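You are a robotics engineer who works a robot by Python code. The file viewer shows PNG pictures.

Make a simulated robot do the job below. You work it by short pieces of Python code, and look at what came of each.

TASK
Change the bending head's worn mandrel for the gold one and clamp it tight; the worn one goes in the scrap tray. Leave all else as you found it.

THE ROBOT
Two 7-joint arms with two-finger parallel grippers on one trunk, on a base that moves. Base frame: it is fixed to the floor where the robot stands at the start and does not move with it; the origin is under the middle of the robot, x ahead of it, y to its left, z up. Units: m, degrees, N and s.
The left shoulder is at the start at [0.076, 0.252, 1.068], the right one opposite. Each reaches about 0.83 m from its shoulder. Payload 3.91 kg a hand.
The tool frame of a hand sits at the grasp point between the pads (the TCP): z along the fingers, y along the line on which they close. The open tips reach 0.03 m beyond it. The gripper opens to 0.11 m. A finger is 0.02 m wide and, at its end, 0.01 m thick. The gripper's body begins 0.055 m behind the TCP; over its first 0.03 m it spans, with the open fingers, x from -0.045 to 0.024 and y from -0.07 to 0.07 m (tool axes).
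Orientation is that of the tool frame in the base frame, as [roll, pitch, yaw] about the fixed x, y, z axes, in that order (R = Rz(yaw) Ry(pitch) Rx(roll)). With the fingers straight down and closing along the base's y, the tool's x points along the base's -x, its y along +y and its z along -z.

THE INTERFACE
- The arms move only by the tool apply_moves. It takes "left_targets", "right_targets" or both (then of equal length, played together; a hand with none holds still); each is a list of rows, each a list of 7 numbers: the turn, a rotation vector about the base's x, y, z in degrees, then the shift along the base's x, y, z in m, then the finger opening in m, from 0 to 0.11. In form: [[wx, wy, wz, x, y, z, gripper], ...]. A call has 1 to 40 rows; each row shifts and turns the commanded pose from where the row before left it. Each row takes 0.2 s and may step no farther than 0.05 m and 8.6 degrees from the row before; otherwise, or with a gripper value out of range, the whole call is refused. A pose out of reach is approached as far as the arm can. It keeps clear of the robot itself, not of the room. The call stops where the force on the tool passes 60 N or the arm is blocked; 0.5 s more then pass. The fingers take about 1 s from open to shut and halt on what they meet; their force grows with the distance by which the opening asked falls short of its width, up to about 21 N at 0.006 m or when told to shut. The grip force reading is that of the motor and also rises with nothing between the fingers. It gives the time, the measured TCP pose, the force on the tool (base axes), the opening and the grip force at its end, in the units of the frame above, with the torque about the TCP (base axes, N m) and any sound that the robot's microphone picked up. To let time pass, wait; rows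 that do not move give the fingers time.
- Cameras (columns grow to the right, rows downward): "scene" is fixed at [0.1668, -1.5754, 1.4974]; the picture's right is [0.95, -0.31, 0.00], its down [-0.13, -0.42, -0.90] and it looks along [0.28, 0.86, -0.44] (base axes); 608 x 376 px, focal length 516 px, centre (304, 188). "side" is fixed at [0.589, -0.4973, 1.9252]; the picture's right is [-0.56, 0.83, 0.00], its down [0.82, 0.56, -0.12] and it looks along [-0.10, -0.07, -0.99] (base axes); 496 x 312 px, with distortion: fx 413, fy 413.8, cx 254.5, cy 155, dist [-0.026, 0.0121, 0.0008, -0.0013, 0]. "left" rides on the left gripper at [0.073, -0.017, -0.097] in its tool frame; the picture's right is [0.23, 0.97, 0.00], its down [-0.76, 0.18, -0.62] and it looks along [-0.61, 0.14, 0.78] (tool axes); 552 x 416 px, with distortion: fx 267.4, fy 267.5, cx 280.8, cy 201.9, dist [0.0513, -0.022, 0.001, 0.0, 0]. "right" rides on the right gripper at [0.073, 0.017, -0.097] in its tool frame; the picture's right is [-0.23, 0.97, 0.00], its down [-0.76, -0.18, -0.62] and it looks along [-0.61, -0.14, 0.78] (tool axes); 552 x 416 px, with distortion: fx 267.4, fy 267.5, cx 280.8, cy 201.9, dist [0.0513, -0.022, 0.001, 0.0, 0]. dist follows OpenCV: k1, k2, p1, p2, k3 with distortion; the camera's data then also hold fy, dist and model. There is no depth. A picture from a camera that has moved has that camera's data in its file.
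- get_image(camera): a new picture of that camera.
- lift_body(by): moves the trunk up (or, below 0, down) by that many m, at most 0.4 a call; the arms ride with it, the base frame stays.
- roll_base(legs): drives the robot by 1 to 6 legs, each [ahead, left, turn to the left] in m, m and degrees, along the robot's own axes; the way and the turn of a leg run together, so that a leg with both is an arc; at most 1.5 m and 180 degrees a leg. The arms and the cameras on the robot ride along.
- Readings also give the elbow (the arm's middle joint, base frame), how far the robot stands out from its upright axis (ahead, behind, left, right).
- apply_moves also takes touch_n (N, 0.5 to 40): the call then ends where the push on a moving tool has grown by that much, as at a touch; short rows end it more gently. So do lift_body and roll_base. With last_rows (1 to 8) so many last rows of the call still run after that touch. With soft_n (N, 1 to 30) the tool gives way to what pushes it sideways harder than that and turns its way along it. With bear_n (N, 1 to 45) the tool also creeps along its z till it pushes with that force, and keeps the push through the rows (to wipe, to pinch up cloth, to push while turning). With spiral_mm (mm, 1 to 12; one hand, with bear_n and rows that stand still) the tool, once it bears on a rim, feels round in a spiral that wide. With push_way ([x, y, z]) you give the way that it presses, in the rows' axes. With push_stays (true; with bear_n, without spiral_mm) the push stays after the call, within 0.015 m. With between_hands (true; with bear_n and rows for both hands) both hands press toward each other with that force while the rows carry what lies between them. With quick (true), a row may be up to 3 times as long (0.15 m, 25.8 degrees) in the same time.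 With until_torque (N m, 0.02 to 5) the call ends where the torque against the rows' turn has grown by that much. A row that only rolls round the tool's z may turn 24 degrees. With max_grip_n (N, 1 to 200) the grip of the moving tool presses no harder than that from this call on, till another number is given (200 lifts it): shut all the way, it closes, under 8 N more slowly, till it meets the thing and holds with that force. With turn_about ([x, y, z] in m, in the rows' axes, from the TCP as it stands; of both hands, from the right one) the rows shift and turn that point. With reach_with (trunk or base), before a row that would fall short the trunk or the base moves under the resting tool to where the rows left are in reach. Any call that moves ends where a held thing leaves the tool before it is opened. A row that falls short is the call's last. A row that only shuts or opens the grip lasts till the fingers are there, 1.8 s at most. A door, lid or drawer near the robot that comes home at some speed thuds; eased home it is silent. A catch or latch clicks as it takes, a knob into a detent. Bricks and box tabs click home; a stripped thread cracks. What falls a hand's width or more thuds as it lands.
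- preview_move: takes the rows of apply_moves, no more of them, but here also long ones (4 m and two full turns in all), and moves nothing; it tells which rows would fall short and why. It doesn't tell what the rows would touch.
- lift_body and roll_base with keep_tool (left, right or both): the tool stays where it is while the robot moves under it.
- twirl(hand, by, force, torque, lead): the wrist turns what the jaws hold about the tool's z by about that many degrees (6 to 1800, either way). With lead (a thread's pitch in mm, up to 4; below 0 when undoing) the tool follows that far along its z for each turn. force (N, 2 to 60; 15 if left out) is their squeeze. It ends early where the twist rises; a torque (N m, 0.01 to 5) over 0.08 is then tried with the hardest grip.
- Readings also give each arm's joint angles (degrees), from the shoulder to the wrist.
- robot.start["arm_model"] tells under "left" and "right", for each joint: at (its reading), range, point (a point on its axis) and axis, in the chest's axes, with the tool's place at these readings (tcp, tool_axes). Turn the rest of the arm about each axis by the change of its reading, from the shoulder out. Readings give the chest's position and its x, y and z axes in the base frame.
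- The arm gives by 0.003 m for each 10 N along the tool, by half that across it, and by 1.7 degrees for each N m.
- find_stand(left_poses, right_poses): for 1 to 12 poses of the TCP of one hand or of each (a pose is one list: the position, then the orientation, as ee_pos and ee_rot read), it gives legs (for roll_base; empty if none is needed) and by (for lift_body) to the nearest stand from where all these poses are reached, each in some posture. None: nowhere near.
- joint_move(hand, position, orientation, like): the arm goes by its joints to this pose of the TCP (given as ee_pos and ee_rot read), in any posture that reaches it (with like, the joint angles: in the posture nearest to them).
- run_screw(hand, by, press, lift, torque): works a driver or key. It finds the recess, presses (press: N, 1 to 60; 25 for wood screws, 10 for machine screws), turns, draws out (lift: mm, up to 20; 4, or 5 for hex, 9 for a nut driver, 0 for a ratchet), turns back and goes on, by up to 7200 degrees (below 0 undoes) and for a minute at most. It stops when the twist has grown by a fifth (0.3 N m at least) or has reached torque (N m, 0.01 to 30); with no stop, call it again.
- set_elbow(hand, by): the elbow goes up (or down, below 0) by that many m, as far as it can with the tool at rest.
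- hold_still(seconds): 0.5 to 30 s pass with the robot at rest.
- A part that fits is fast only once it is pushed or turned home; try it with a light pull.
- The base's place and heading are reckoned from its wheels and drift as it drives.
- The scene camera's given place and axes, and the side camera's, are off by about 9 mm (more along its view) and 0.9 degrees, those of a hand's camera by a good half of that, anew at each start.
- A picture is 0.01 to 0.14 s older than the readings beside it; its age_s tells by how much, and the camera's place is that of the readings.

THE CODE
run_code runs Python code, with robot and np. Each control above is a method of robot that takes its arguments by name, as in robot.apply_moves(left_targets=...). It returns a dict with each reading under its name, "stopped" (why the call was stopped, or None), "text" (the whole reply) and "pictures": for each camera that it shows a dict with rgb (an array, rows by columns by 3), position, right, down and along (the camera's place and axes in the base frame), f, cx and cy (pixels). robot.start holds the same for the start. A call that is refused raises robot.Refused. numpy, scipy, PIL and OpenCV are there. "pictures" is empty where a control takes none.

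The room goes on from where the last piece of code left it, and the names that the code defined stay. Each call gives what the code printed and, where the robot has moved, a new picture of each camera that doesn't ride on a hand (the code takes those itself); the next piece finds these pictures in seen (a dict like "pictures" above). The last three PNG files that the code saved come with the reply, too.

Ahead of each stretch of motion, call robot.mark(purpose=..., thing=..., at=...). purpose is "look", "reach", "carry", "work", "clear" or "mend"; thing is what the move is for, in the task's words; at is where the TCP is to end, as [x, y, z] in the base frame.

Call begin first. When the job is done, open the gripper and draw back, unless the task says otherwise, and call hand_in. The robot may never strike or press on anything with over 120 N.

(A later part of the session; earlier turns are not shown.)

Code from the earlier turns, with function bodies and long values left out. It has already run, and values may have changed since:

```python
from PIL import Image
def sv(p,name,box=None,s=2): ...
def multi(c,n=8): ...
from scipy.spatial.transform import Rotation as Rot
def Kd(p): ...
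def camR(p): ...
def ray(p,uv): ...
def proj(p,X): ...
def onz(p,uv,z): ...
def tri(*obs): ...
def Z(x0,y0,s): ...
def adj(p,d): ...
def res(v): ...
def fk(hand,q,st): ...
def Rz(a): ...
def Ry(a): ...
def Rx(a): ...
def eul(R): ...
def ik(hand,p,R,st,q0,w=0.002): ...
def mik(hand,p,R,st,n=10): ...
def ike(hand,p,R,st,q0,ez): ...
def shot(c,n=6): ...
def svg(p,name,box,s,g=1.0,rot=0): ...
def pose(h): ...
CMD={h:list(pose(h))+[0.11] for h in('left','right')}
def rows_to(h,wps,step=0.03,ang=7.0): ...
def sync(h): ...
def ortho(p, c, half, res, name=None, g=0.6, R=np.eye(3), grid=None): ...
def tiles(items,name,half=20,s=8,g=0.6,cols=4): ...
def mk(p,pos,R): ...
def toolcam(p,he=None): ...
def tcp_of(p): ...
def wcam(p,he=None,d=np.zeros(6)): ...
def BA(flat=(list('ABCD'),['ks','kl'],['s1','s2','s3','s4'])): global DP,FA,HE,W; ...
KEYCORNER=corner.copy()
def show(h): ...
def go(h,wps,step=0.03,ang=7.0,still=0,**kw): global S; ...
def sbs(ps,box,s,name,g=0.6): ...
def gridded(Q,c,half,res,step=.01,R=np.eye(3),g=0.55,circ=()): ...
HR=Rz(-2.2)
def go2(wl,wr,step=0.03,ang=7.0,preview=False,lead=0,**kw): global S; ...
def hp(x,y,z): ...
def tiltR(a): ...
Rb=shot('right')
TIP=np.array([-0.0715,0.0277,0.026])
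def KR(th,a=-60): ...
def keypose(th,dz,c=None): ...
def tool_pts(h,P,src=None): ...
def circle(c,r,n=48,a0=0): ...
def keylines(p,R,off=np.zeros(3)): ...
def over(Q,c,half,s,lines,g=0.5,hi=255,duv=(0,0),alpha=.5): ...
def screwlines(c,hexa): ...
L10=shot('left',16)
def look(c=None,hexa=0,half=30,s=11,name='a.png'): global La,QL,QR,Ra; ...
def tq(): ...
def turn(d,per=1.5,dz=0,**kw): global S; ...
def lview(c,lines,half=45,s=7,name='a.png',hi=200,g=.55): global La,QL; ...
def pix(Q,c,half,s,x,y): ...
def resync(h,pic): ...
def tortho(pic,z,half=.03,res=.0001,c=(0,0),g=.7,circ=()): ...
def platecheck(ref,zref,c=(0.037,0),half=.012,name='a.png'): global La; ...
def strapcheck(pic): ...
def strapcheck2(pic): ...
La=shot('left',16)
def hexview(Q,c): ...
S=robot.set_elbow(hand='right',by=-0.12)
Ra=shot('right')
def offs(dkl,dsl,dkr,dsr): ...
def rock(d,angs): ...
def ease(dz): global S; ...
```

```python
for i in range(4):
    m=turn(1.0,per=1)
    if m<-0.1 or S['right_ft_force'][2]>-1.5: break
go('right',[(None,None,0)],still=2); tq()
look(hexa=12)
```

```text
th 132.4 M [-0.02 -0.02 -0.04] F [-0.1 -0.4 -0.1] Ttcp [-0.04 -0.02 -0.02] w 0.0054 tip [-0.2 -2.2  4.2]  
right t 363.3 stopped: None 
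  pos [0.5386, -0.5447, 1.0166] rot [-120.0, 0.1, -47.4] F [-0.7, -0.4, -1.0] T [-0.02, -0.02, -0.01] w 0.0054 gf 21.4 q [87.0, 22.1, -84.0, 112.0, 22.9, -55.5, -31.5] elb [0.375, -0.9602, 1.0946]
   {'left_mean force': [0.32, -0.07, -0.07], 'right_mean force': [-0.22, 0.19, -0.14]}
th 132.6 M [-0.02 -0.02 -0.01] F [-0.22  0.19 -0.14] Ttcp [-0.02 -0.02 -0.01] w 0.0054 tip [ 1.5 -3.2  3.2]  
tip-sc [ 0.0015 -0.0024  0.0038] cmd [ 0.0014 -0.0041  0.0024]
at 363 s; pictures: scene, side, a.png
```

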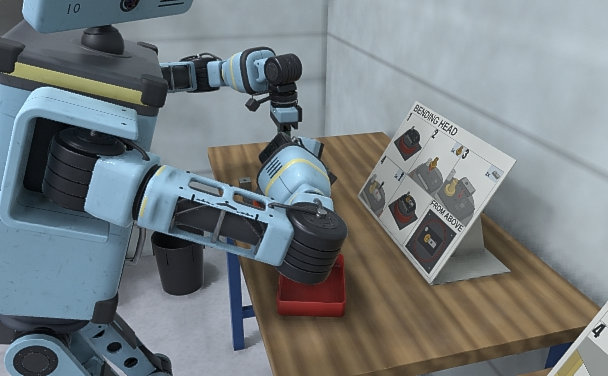

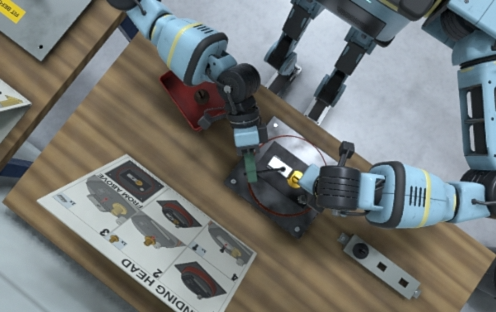

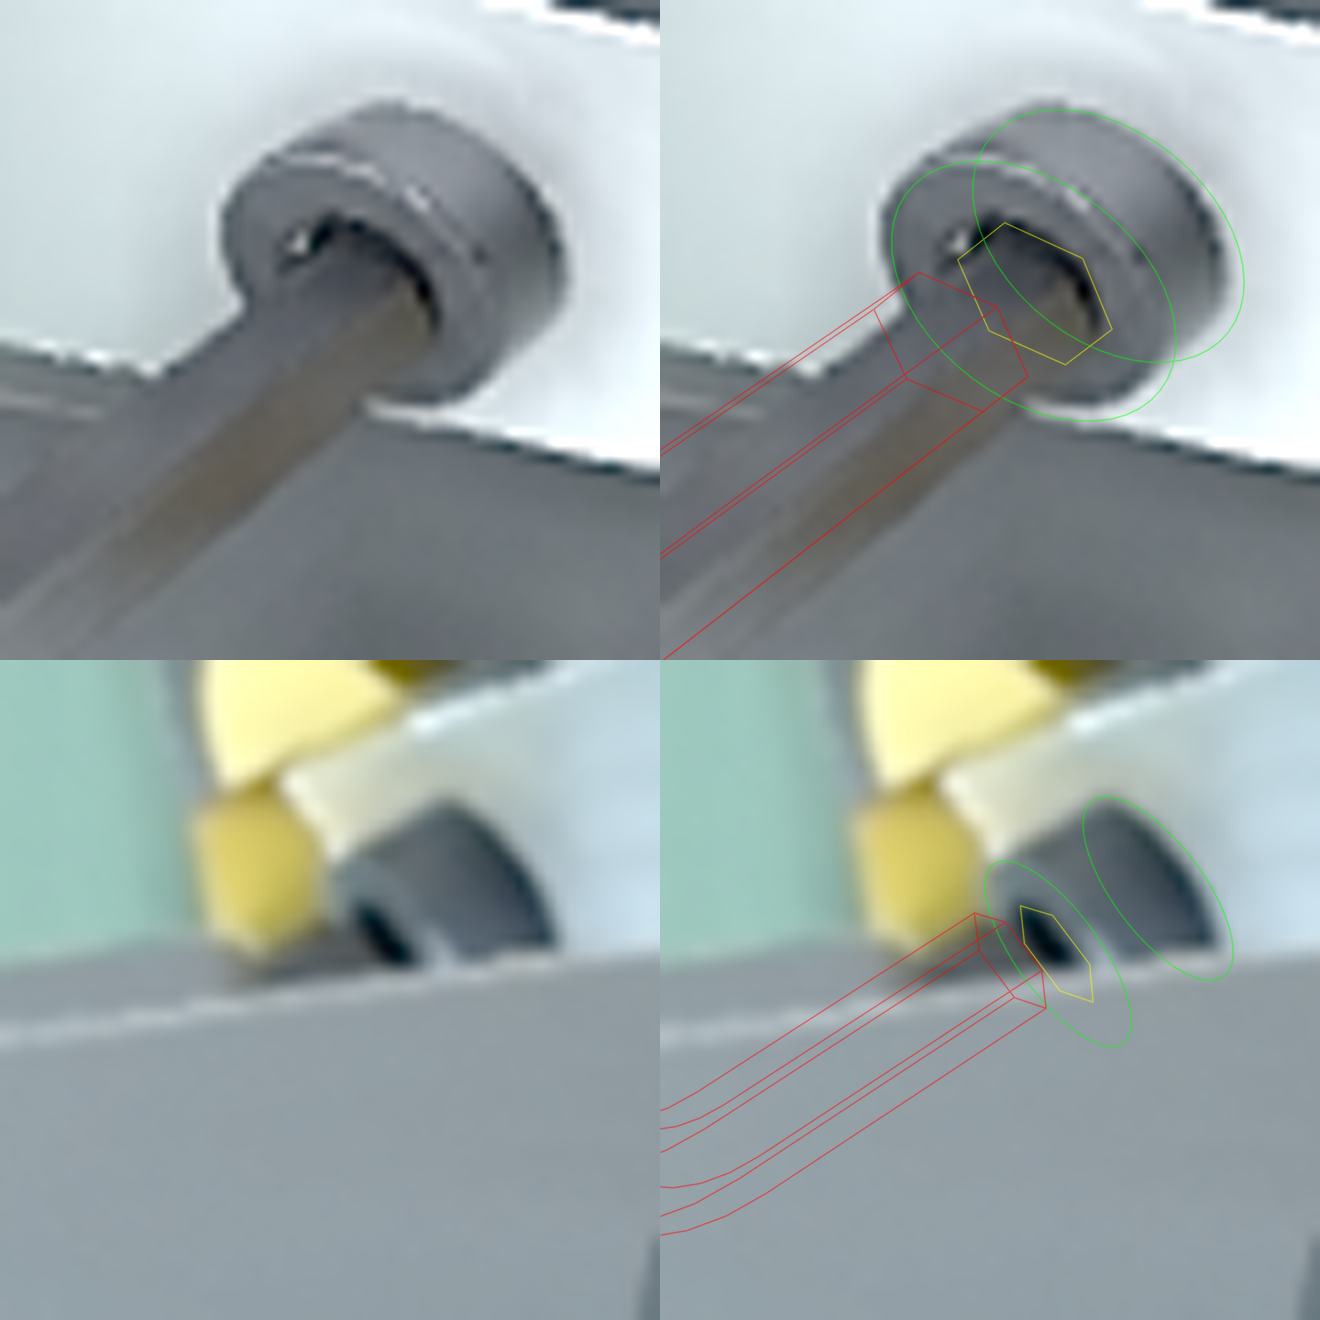

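```python
resync('right',Ra); p=CMD['right'][0]; RH=KR(80.7,0); t=KEYCORNER-Rz(80.7)[:,0]*0.0715
wr=[(p+[0,0,0.018],None,0),([0.56,-0.60,1.04],KR(120,-48),0),([0.60,-0.71,0.99],KR(86,-8),0),([t[0],t[1],0.94],RH,0),([t[0],t[1],0.903],RH,0)]
print(robot.preview_move(right_targets=rows_to('right',wr,0.02)[0])['text'])
robot.mark(purpose='carry',thing='hex key',at=[float(t[0]),float(t[1]),0.891])
go('right',wr,step=0.018)
if not S['stopped']: go('right',[([t[0],t[1],0.884],None,0)],step=0.002,touch_n=3)
La=shot('left',12); sv(La,'l.png'); Ra=shot('right'); sv(Ra,'r.png'); sbs([L10,La],(30,40,240,170),4,'a.png')
```

```text
every row is in reach
right t 367.8 stopped: None 
  pos [0.6117, -0.7266, 0.9032] rot [180.0, -0.1, -99.2] F [0.3, -0.4, 0.2] T [-0.01, 0.02, -0.01] w 0.0054 gf 21.3 q [90.0, 17.8, -78.3, 68.3, 71.5, -88.9, -32.5] elb [0.3854, -0.9346, 1.1085]
right t 370.1 stopped: stopped in row 9 (right hand): the force on the tool changed by as much as was asked; the commanded pose now lies on the row's line, as far along as the tool got 
  pos [0.6131, -0.726, 0.8895] rot [179.9, 0.2, -99.4] F [0.2, -0.9, -0.1] T [0.04, 0.01, -0.03] w 0.0055 gf 20.7 q [88.8, 17.3, -78.4, 66.9, 70.8, -87.5, -33.2] elb [0.3849, -0.9366, 1.1038]
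at 370 s; pictures: scene, side, l.png, r.png, a.png
```

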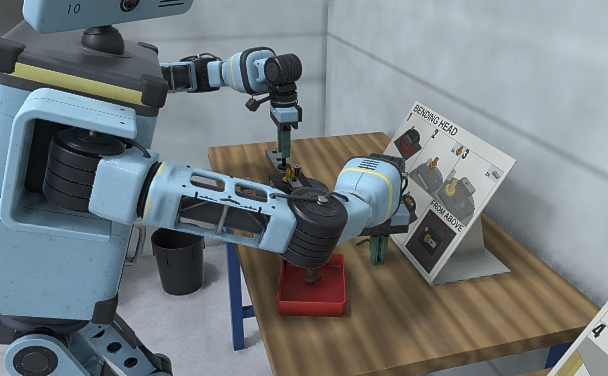

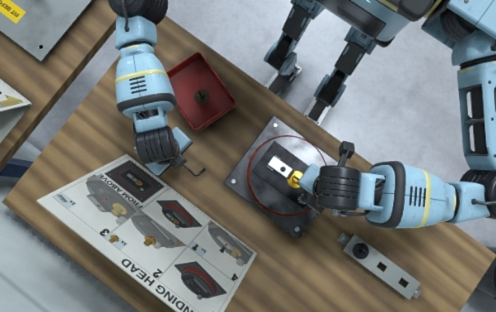

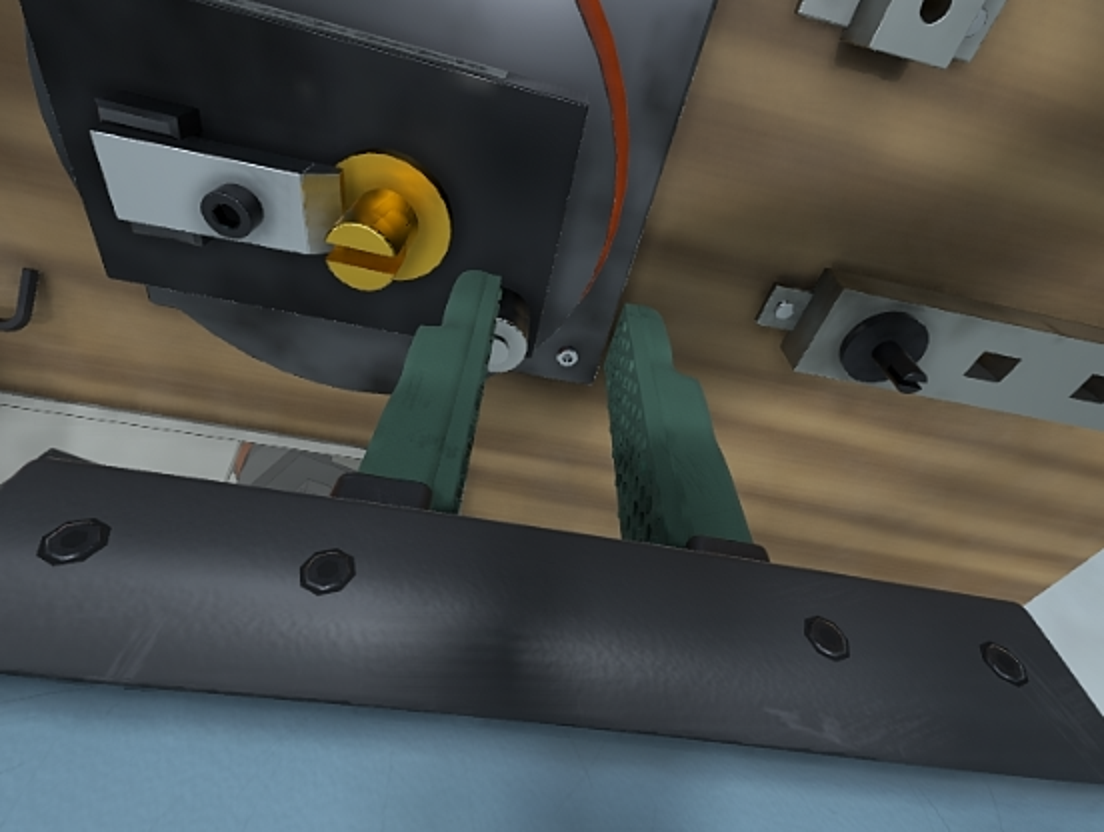

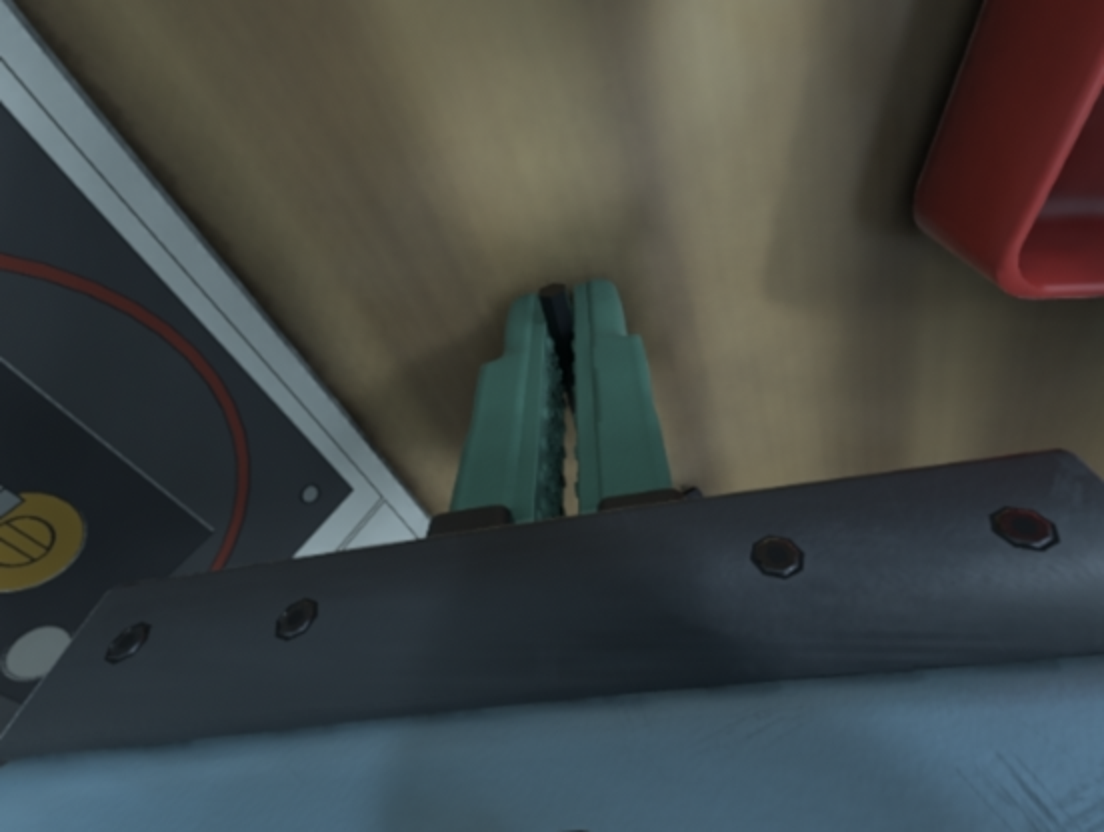

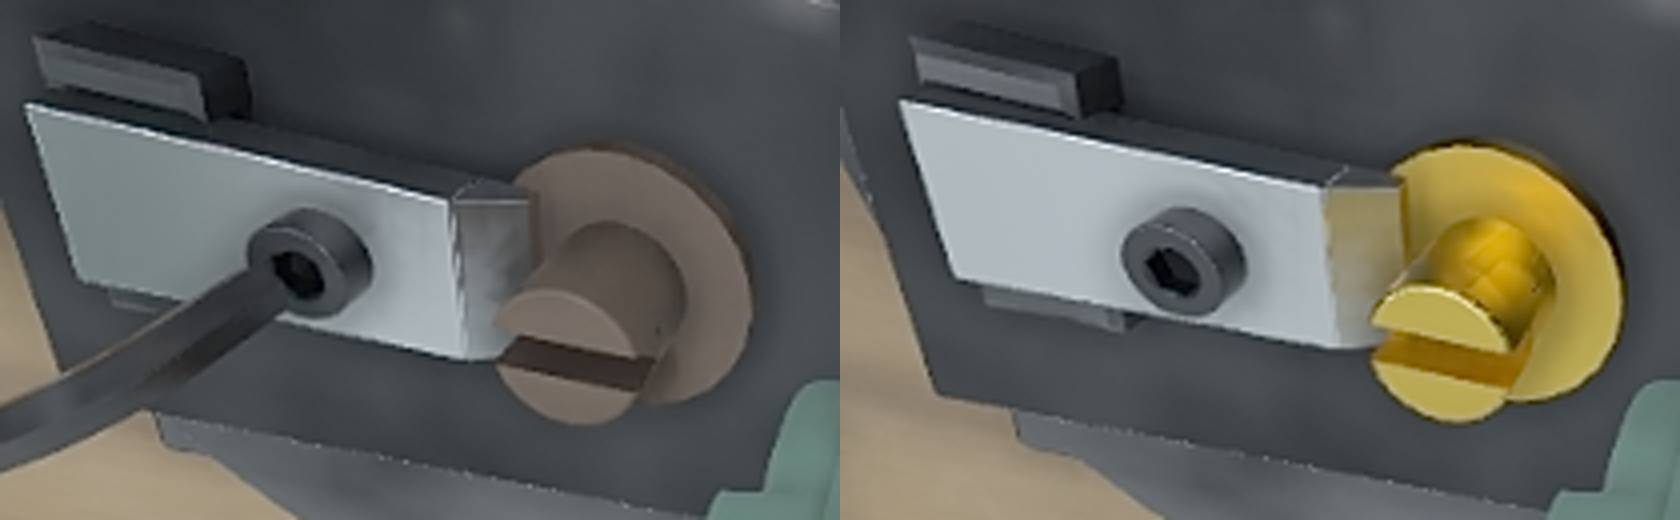

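```python
LF=La
robot.mark(purpose='clear',thing='hex key',at=[0.50,-0.85,1.08])
go('right',[(None,None,0.0125)],still=2)
p=CMD['right'][0]; pl=CMD['left'][0]
go2([(pl+[0,0.02,0.04],None,0.05),([0.46,-0.28,1.11],None,0.09)],[(p+[0,0,0.003],None,0.022),(p+[0,0,0.04],None,0.035),([0.50,-0.87,1.08],None,0.09)],step=0.025)
sv(shot('side'),'s.png',s=3); sv(shot('scene'),'b.png',(225,135,400,325),6)
Image.fromarray(np.hstack([gridded(wcam(q),[.495,-.475,.968],.055,.00016,R=HR) for q in (L10,LF)])).save('a.png')
```

```text
right t 371.1 stopped: None 
  pos [0.6132, -0.726, 0.8894] rot [179.9, 0.2, -99.4] F [-0.1, 0.2, 0.4] T [0.01, 0.03, -0.01] w 0.0123 gf 0.0 q [88.8, 17.3, -78.4, 67.0, 70.8, -87.5, -33.2] elb [0.3849, -0.9366, 1.1038]
   {'left_mean force': [0.03, 0.3, -0.2], 'right_mean force': [0.14, 0.02, 0.17]}
left t 374.2 stopped: None 
  pos [0.4608, -0.2788, 1.1085] rot [-180.0, -0.2, 177.5] F [0.0, -0.3, -0.1] T [0.01, -0.02, 0.03] w 0.0899 gf 0.0 q [103.8, 64.1, -67.5, 114.1, 95.8, -107.5, 48.7] elb [0.2547, -0.0722, 1.2035]
right t 374.2 stopped: None 
  pos [0.499, -0.8696, 1.0821] rot [-179.8, 0.3, -99.2] F [-0.4, 0.5, -0.6] T [-0.02, 0.0, 0.0] w 0.0904 gf 0.0 q [103.6, 50.6, -72.5, 107.3, 91.1, -103.6, -24.9] elb [0.3074, -1.1033, 1.1957]
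at 374 s; pictures: scene, side, s.png, b.png, a.png
```

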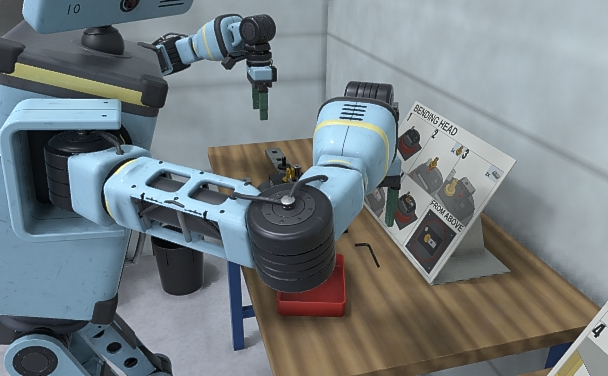

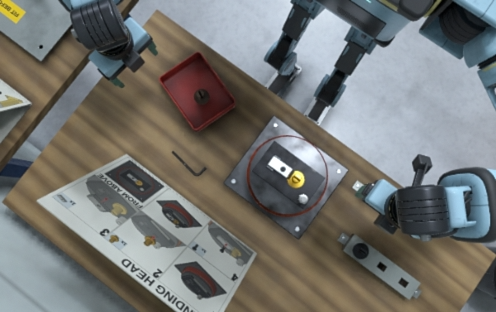

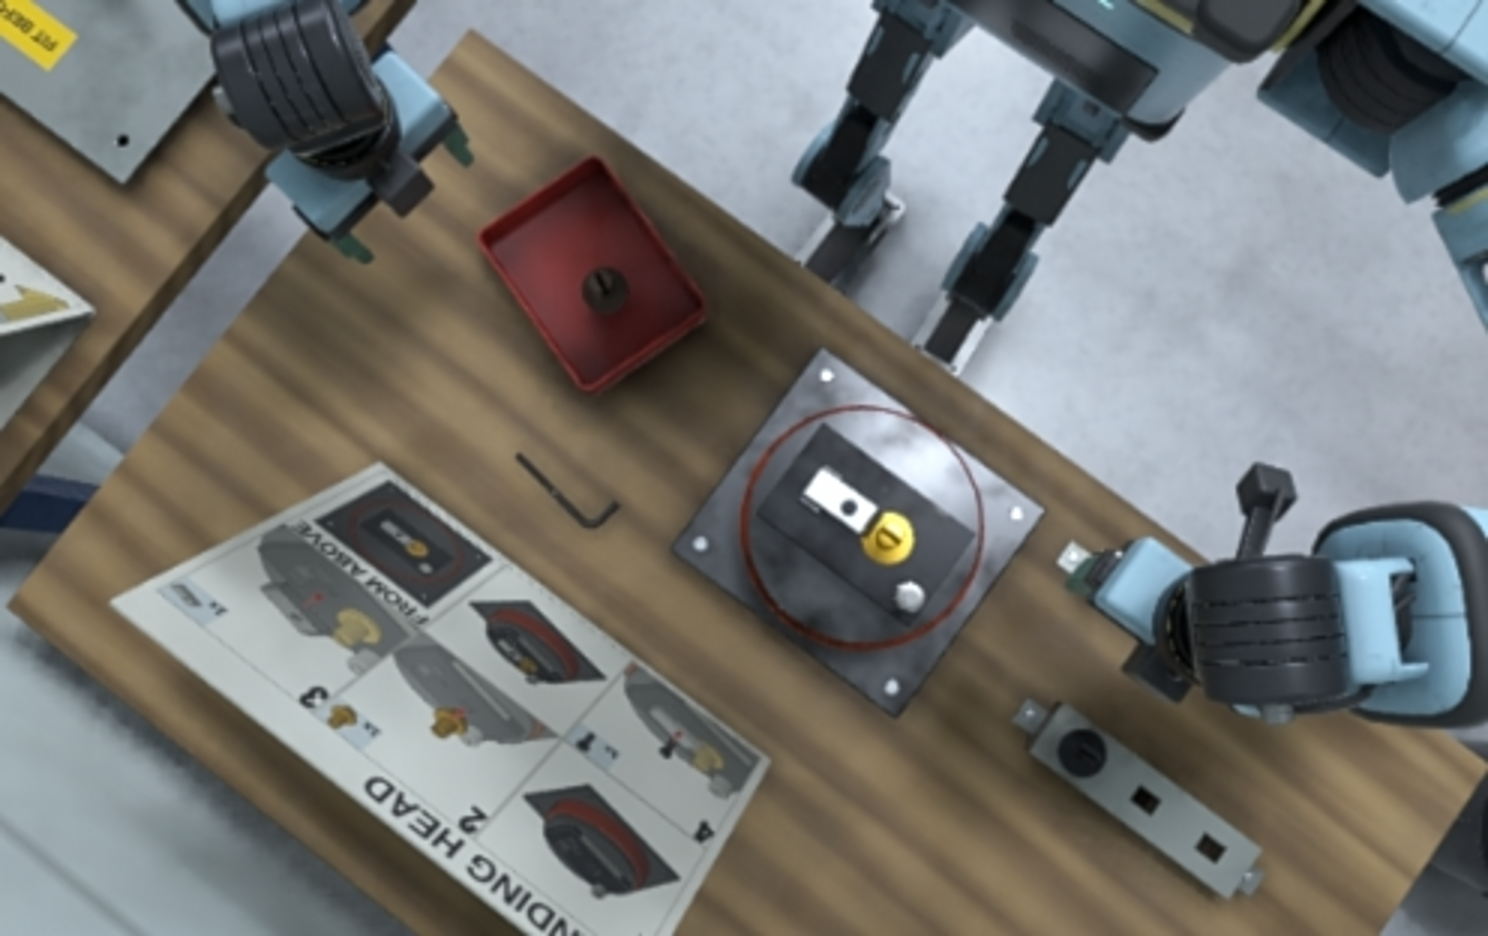

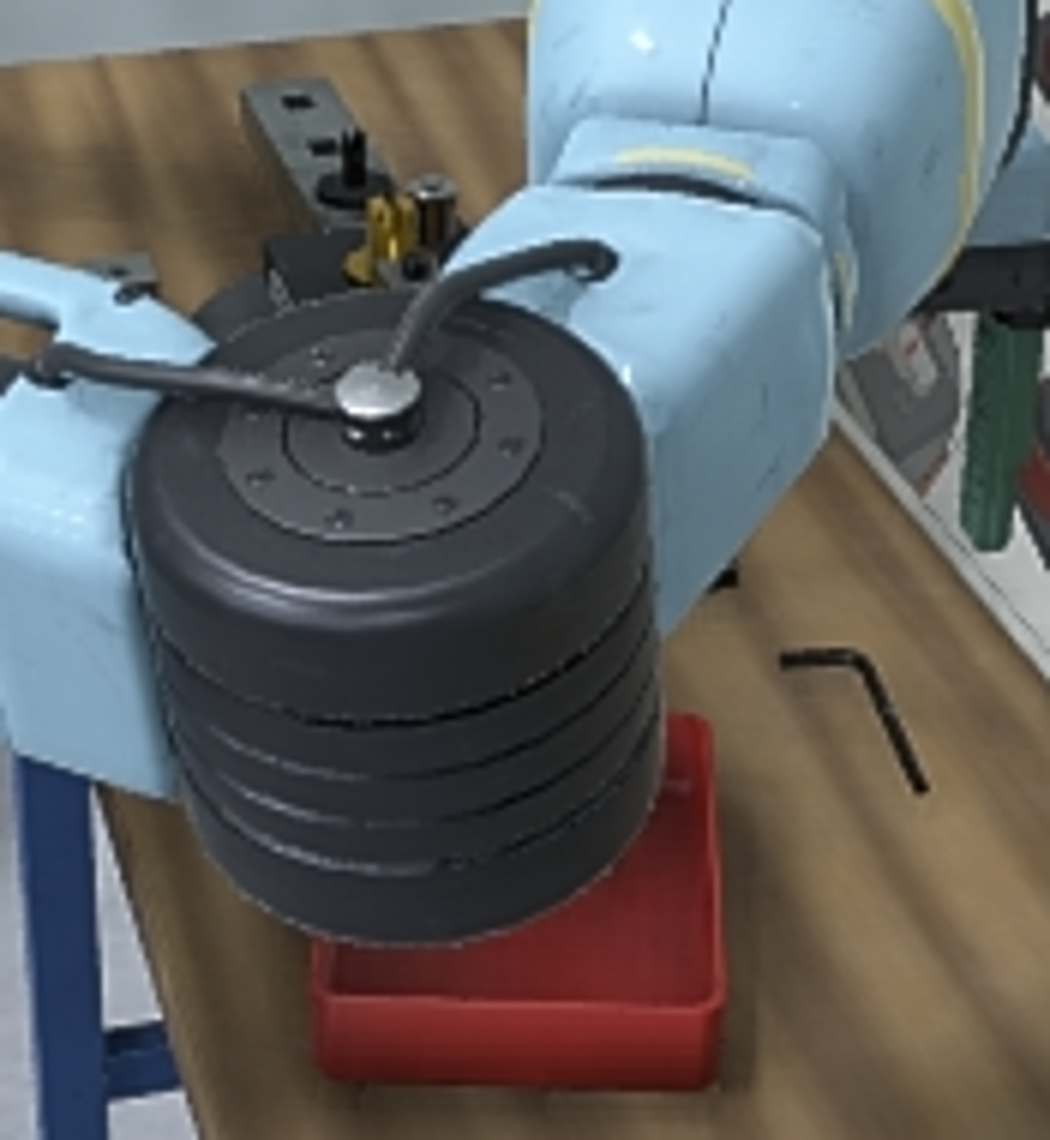

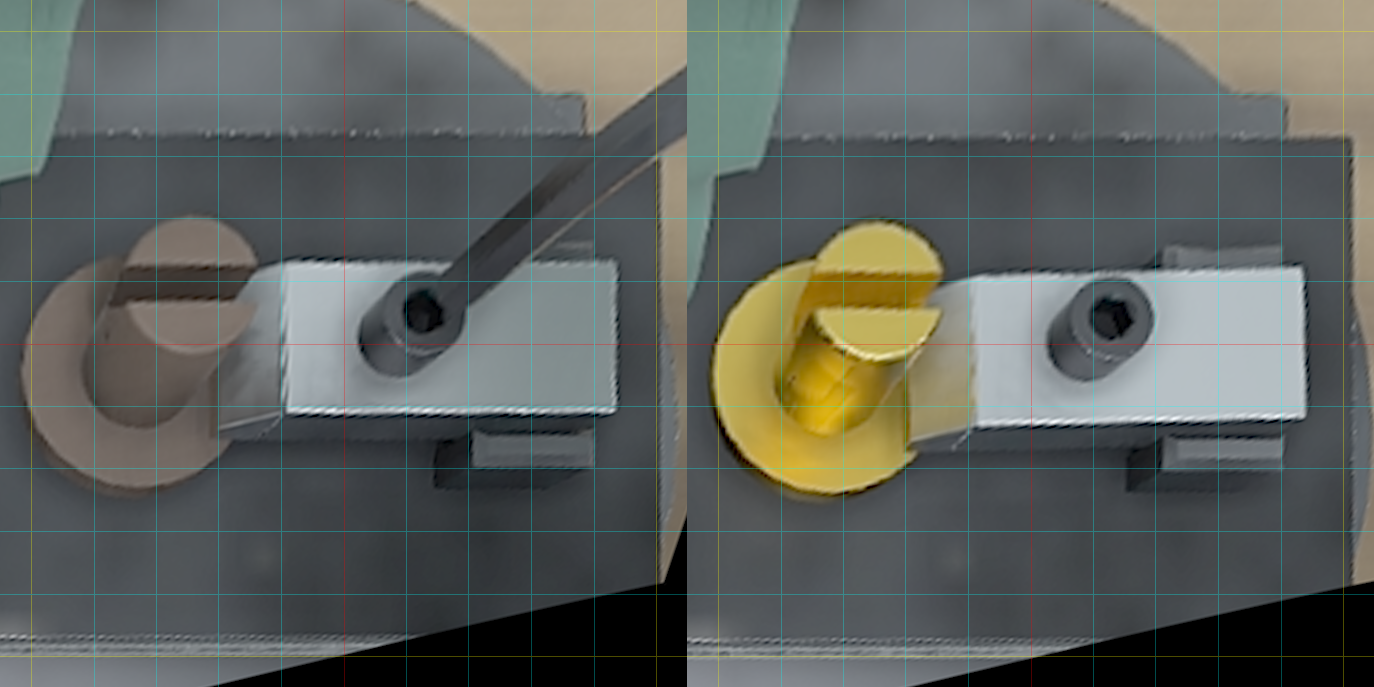

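Request:
hand_in()

```text
Handed in.
```

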